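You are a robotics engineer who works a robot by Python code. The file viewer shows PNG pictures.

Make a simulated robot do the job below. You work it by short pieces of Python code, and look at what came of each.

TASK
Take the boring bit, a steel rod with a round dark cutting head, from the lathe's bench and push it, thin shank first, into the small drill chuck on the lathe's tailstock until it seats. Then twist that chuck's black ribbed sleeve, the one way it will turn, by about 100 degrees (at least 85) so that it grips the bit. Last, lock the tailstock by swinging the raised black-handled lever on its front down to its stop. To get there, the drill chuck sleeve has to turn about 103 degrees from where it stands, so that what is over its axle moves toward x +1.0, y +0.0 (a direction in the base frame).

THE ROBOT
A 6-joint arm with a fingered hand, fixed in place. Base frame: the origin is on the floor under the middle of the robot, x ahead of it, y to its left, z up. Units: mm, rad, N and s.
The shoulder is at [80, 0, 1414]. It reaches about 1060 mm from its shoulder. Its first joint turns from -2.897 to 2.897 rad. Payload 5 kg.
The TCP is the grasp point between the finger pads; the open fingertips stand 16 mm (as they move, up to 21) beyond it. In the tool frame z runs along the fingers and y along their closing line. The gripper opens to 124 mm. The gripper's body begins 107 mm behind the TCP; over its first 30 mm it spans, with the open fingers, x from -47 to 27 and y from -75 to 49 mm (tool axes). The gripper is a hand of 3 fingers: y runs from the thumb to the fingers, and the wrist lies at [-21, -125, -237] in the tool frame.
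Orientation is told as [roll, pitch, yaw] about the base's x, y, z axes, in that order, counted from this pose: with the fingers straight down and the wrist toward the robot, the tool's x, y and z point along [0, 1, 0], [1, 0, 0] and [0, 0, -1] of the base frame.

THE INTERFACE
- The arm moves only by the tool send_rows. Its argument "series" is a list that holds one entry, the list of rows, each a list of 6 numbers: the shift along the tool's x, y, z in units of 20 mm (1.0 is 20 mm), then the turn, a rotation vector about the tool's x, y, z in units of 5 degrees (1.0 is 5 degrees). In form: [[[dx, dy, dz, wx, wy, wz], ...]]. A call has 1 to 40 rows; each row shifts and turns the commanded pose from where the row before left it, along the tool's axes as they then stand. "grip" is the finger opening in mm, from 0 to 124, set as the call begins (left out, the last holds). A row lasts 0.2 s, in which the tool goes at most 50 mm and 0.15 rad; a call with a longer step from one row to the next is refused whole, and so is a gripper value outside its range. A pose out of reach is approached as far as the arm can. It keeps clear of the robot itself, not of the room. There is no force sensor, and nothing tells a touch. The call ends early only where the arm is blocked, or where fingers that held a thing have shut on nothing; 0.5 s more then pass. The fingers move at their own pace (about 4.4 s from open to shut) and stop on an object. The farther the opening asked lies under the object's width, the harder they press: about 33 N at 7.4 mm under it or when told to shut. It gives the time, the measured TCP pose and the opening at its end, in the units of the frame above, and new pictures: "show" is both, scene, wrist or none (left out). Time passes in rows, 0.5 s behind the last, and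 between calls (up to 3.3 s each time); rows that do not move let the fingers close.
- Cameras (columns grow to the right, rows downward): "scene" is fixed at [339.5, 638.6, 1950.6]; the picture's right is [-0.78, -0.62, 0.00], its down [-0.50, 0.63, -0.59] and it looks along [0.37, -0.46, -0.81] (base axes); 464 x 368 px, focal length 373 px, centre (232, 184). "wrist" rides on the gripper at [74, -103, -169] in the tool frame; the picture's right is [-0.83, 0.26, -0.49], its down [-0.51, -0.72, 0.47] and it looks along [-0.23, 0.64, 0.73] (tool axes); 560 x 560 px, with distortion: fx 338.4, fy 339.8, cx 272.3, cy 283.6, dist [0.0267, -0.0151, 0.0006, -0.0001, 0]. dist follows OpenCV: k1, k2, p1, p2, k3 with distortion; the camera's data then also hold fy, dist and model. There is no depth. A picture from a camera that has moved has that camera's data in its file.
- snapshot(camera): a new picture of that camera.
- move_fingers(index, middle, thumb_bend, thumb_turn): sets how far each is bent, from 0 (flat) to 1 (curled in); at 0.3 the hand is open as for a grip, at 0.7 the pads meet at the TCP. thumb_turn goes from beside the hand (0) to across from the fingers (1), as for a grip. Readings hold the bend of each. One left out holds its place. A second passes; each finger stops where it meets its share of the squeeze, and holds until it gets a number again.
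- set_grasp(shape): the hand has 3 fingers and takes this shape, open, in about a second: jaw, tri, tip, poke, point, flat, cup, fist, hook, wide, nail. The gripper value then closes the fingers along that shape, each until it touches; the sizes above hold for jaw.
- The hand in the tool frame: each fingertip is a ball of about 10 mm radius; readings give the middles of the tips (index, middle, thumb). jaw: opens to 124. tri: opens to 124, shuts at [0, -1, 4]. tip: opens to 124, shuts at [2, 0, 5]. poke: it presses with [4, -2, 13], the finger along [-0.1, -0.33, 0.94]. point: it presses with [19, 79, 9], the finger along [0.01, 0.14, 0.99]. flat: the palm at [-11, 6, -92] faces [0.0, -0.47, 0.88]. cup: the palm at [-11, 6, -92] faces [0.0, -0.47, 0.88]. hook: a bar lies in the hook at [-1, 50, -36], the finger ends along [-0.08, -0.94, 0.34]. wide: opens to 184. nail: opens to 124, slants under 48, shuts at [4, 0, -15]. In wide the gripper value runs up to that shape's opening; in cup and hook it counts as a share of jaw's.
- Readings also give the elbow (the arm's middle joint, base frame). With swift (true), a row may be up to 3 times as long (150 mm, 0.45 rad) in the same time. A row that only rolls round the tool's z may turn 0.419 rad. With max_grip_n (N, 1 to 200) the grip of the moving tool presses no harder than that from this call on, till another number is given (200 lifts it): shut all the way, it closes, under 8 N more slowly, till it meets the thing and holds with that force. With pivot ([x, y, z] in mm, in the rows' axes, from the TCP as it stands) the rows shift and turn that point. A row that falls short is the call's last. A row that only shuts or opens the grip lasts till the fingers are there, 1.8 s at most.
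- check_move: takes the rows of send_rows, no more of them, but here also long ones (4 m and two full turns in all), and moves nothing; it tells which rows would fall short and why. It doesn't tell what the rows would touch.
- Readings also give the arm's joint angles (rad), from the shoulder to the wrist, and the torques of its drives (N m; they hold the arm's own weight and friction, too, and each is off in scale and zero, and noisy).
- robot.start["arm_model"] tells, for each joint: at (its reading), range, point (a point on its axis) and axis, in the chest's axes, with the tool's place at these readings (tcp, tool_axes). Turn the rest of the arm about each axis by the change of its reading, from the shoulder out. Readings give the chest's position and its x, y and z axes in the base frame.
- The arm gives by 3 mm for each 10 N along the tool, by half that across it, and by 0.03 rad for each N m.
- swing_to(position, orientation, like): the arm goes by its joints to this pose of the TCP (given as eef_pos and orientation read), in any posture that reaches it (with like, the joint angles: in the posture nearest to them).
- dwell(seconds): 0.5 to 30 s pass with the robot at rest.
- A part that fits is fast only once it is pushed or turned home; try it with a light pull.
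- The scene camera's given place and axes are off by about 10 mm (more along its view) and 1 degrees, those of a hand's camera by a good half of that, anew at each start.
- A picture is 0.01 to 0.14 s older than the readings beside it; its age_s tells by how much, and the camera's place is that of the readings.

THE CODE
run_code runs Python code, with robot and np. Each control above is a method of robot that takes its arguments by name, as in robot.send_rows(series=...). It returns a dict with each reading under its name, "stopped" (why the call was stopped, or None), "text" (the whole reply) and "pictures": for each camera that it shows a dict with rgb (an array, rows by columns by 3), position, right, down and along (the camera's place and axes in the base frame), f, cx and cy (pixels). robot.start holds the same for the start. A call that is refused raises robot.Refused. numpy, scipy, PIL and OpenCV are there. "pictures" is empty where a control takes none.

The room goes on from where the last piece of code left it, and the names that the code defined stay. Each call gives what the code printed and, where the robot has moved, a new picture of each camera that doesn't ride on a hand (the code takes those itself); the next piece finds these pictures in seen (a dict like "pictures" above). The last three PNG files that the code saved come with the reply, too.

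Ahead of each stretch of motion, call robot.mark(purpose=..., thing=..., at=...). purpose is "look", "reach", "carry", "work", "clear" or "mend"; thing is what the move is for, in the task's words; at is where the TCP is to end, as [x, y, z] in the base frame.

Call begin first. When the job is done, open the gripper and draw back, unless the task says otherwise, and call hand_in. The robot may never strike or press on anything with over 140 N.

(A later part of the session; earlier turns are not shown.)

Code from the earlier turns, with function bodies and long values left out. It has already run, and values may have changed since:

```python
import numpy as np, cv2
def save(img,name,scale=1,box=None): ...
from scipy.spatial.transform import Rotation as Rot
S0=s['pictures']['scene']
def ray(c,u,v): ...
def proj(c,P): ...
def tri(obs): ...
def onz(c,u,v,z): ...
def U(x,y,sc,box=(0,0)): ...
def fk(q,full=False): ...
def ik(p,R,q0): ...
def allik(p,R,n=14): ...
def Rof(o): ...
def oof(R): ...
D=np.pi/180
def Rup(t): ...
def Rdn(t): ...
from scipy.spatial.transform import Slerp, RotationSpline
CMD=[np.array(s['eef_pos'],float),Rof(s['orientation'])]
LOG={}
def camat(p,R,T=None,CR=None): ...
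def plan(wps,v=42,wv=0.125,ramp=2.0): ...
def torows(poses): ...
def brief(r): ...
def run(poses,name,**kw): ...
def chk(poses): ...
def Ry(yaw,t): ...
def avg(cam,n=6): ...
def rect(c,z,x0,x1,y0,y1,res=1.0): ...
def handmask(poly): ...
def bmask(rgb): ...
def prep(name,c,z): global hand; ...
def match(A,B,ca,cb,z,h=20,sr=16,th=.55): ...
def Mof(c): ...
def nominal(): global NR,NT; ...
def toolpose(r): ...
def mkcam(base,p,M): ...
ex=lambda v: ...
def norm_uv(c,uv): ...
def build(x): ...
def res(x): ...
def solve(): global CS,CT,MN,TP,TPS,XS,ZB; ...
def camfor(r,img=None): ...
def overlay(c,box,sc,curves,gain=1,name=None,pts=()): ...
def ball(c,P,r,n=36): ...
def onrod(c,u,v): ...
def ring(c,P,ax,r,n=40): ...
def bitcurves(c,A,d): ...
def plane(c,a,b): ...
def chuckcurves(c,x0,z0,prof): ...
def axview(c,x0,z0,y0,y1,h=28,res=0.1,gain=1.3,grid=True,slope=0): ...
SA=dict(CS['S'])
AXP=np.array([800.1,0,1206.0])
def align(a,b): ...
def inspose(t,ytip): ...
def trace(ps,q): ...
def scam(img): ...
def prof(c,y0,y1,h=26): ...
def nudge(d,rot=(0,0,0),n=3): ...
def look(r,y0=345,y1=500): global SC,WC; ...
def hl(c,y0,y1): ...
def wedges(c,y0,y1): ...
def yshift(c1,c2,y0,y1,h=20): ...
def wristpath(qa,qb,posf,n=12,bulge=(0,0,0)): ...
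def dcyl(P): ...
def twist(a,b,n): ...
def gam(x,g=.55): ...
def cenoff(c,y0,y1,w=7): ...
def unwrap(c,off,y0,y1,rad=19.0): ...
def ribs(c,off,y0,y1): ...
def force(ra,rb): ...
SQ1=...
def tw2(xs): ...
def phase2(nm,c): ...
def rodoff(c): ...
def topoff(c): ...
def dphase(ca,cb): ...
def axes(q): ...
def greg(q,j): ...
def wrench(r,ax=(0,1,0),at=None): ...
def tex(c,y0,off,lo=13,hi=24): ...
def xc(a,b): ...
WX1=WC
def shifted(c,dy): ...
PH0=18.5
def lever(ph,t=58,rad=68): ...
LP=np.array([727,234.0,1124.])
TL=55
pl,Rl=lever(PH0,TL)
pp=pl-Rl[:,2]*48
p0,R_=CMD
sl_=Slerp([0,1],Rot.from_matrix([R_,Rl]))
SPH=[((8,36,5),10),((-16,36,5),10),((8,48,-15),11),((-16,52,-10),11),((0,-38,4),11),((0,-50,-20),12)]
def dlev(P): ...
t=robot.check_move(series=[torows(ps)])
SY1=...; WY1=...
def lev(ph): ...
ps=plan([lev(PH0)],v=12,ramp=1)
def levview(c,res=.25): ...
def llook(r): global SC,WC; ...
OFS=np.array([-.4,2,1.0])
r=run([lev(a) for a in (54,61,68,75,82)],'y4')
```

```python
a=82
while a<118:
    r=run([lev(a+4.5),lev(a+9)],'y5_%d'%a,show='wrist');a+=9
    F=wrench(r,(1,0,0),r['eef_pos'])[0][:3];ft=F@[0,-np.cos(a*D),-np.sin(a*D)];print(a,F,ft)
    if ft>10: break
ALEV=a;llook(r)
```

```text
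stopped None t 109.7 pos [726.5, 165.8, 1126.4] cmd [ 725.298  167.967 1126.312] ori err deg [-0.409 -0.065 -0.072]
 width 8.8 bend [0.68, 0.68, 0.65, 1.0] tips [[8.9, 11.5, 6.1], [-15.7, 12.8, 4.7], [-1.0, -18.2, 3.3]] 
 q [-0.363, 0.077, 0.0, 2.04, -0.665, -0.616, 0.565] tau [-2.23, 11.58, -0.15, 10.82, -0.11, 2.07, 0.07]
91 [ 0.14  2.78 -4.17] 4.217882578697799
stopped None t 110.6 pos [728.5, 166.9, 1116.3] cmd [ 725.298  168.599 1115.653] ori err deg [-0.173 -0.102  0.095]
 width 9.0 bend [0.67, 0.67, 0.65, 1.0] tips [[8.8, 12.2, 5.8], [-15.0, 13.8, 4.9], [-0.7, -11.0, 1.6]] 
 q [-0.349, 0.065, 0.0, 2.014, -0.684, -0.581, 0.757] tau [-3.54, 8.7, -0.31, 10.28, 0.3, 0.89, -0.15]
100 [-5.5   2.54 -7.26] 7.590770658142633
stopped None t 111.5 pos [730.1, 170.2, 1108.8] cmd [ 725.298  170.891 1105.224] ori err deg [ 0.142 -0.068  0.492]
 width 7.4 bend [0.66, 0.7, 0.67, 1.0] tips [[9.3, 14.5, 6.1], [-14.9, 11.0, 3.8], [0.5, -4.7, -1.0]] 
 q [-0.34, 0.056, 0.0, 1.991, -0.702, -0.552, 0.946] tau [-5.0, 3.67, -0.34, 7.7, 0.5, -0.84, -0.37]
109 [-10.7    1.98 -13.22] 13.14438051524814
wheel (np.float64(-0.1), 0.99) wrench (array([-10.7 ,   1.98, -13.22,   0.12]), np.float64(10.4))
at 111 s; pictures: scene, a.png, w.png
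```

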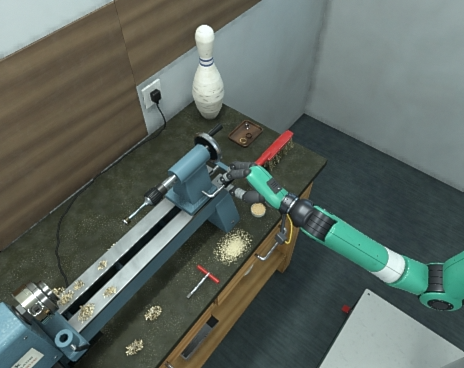

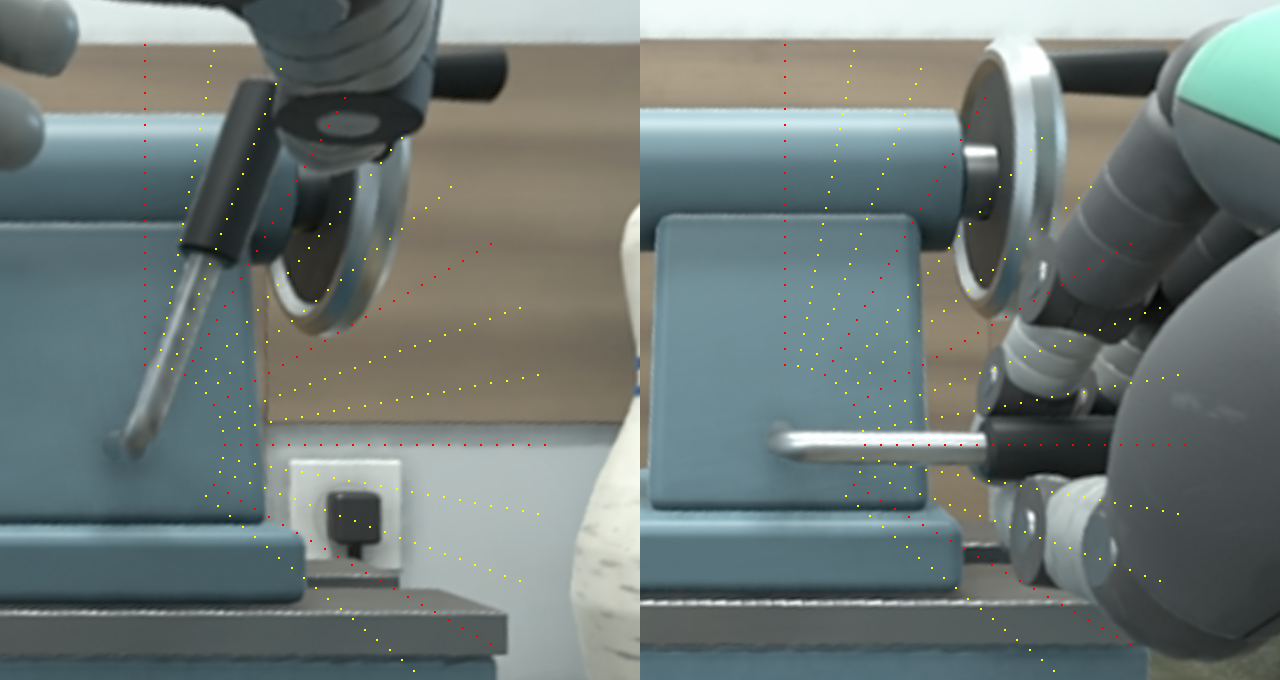

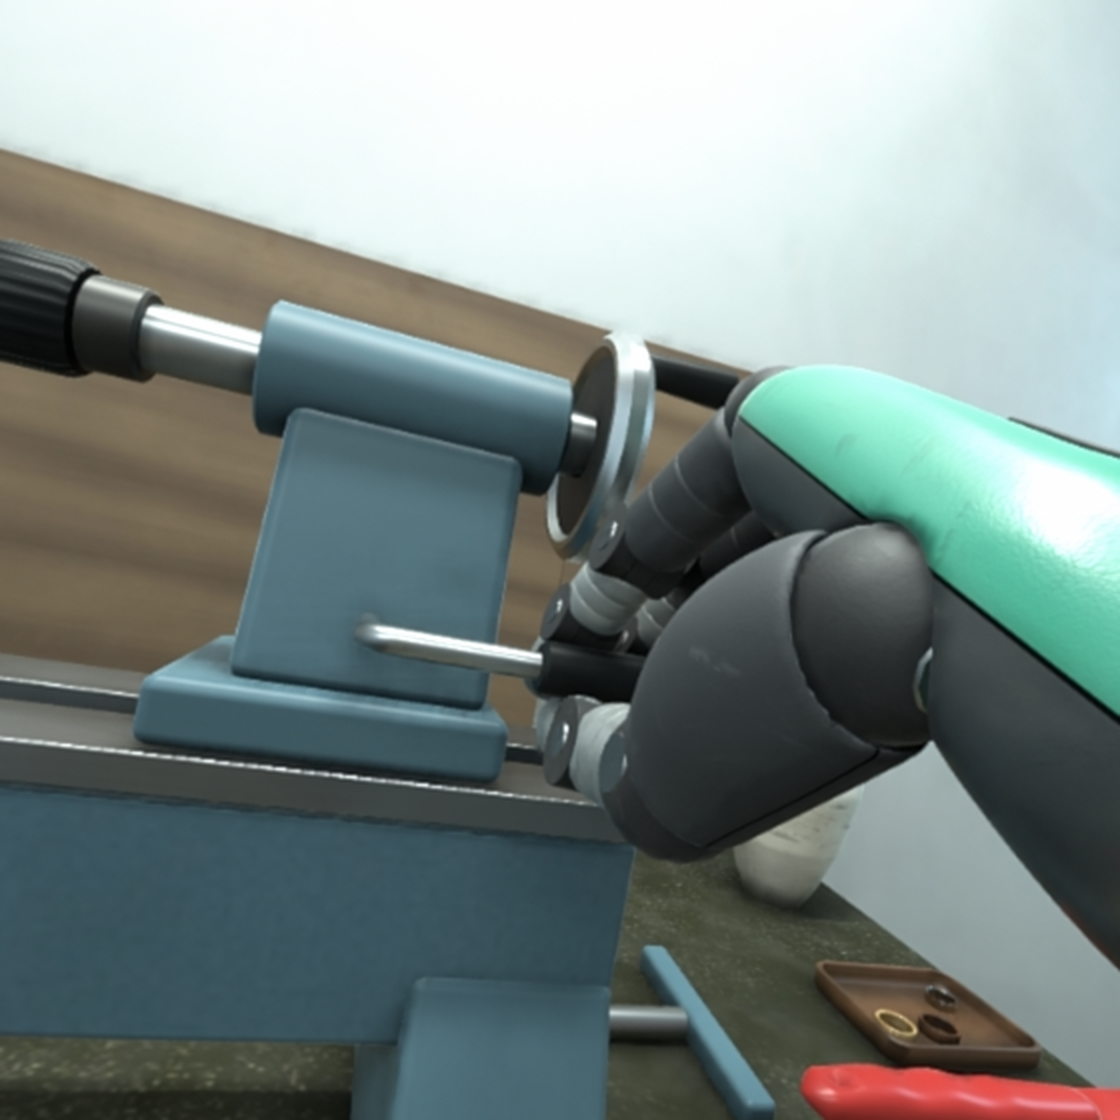

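```python
pe,Re=lev(94);pe=pe-Re[:,2]*10
head_=[lev(109)]*3+[(lev(102)[0]-lev(102)[1][:,2]*2,lev(104)[1]),(pe,lev(99)[1])]
Rf=lev(97)[1]
sv=list(CMD);CMD[:]=head_[-1]
ps=head_+plan([(pe-Rf[:,2]*45,Rf),((610,110,1215),Ry(-3,45))],v=28,ramp=1);CMD[:]=sv
t=robot.check_move(series=[torows(ps)]);print(t['text'])
if 'every row' in t['text']:
    robot.mark(purpose='clear',thing='tailstock lock lever',at=[610,110,1215])
    r=run(ps,'z1',grip=38,max_grip_n=200)
    WZ=camfor(r,avg('wrist',8));SZ=scam(avg('scene',16))
    ims=[levview(c)[330:560] for c in (camfor(LOG['y5_82']),camfor(LOG['y5_91']),camfor(LOG['y5_100']),WZ)]
    save(np.vstack([np.hstack(ims[:2]),np.hstack(ims[2:])]),'a.png')
    save(WZ['rgb'],'w.png',2)
    print('head',yshift(SQ1,SZ,438,458,10),yshift(SY1,SZ,438,458,10),'chuck',yshift(SY1,SZ,322,384,15),'total tailstock shift',yshift(SA,SZ,275,305))
    save(np.hstack([SZ['rgb'],np.clip(128+2*(SZ['rgb']-S0['rgb']),0,255)]),'b.png',1.7)
```

```text
every row is in reach
fingertips at the last pose, as now bent (base frame): [[626.0, 118.0, 1220.0], [621.0, 93.0, 1219.0], [607.0, 110.0, 1211.0]]
stopped None t 115.4 pos [609.9, 109.3, 1214.6] cmd [ 610.  110. 1215.] ori err deg [-0.212 -0.196  0.219]
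 width 38.5 bend [0.58, 0.58, 0.57, 1.0] tips [[8.1, 27.7, 4.8], [-14.1, 28.0, 5.4], [0.2, -28.9, 2.2]] 
 q [-0.351, 0.059, 0.0, 2.529, -0.428, -1.197, 0.218] tau [-1.07, 10.95, -0.21, 9.03, -0.55, 2.85, -0.02]
head (np.float64(-0.2), 0.97) (np.float64(0.0), 0.99) chuck (np.float64(-0.1), 0.99) total tailstock shift (np.float64(-5.1), 0.98)
at 115 s; pictures: scene, a.png, w.png, b.png
```

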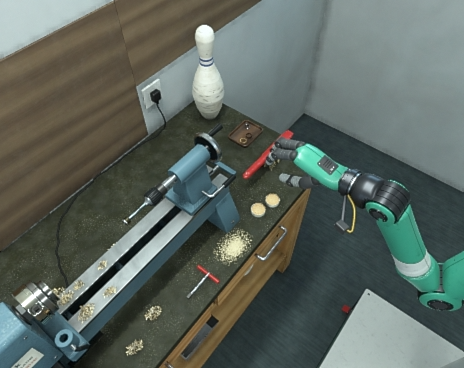

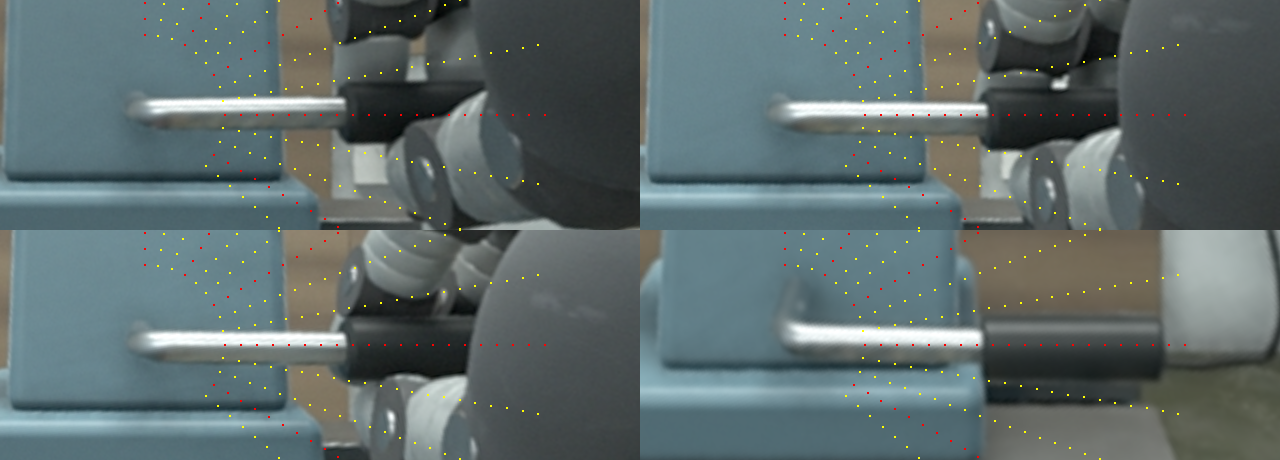

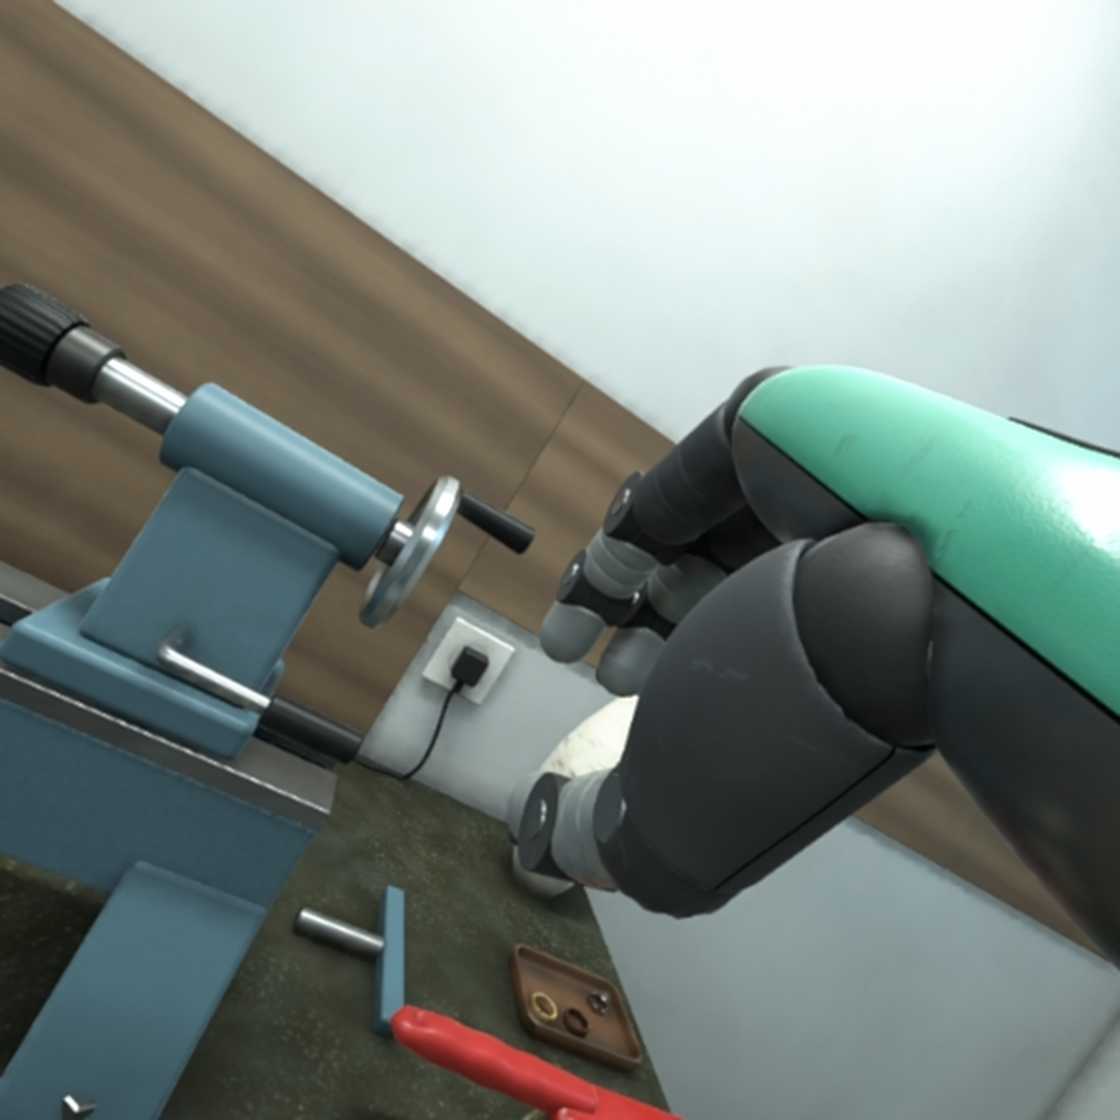

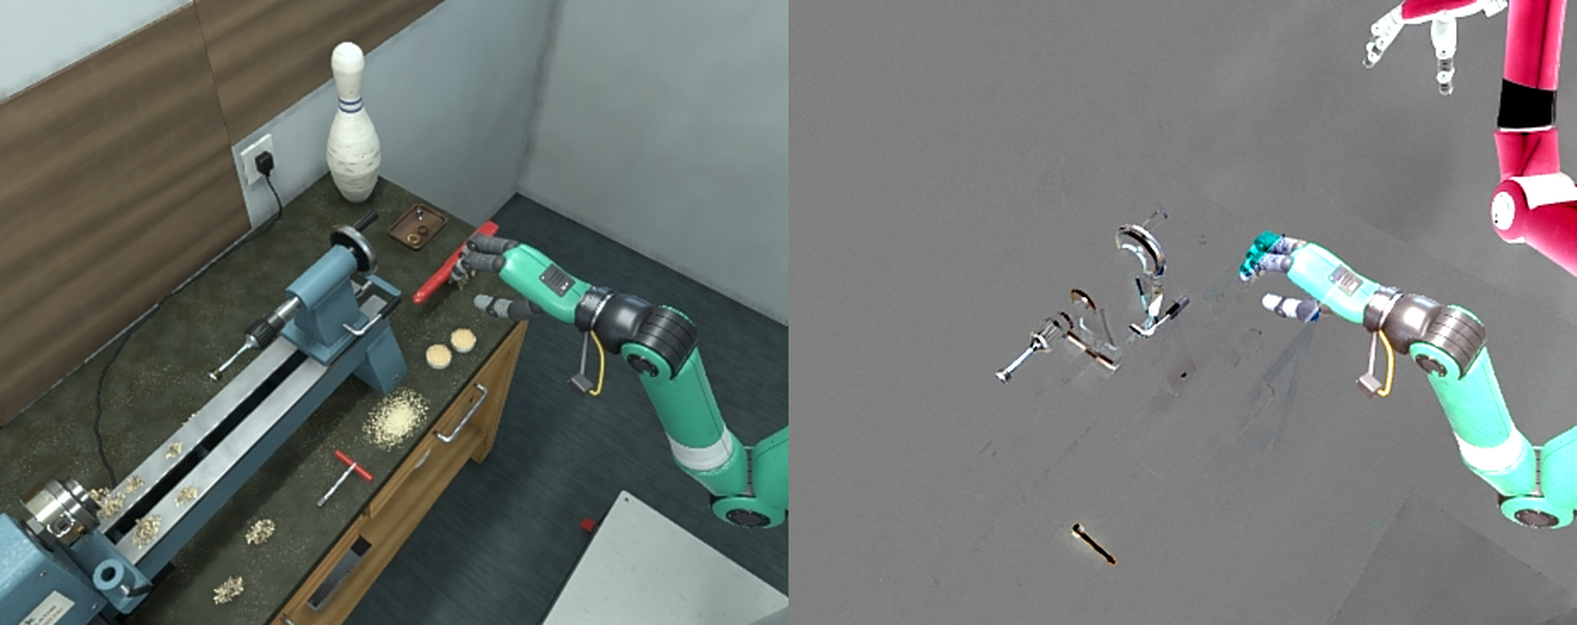

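```python
robot.mark(purpose='clear',thing='tailstock lock lever',at=CMD[0].tolist())
r=run([tuple(CMD)],'z2',grip=124)
SE=scam(avg('scene',12));print('head',yshift(SZ,SE,438,458,10),'chuck',yshift(SZ,SE,322,384,15))
save(SE['rgb'],'a.png',7,(110,115,250,245))
```

```text
stopped None t 116.9 pos [610.1, 109.5, 1214.3] cmd [ 610.  110. 1215.] ori err deg [-0.212 -0.196  0.219]
 width 118.1 bend [0.31, 0.3, 0.33, 0.97] tips [[9.2, 69.0, 4.4], [-16.6, 70.8, 4.8], [0.2, -71.9, 1.5]] 
 q [-0.353, 0.059, 0.0, 2.527, -0.431, -1.197, 0.22] tau [0.23, 10.95, 0.0, 9.74, -0.47, 3.1, 0.05]
head (np.float64(0.0), 1.0) chuck (np.float64(0.0), 1.0)
at 117 s; pictures: scene, a.png
```

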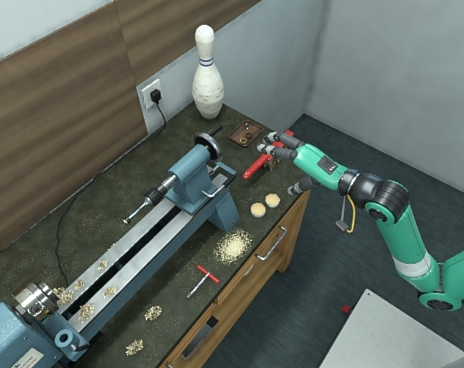

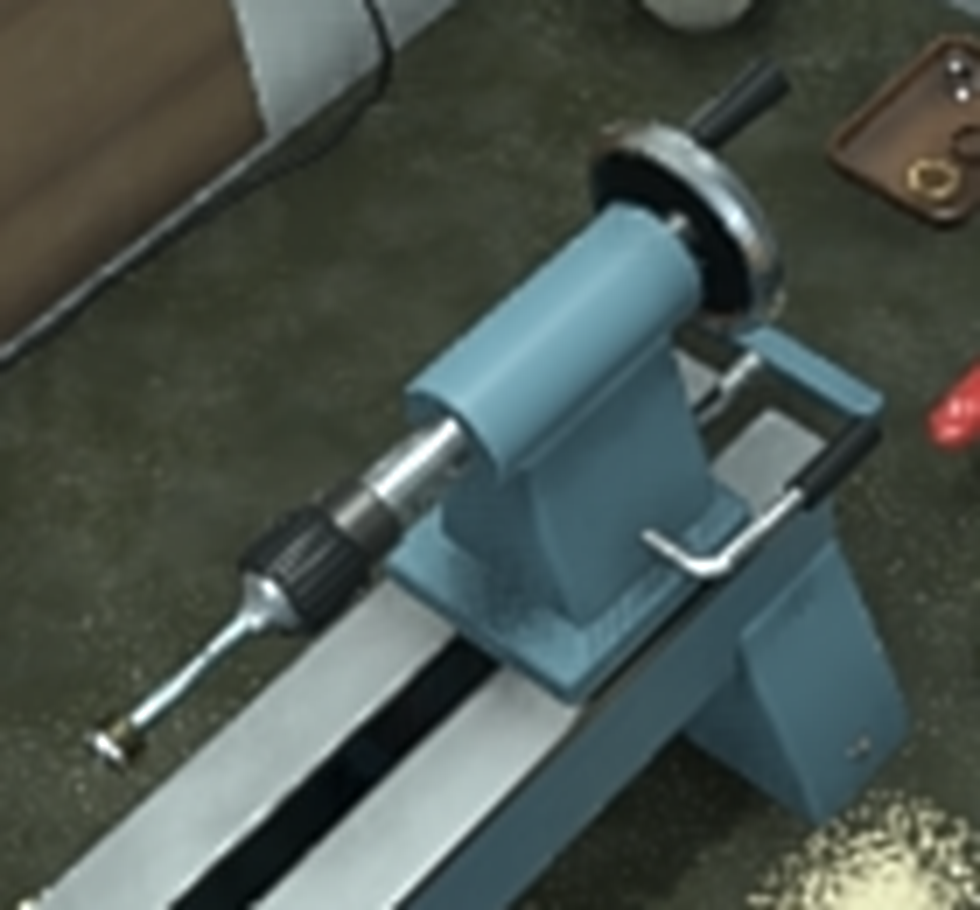

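Request:
hand_in()

```text
Handed in.
```

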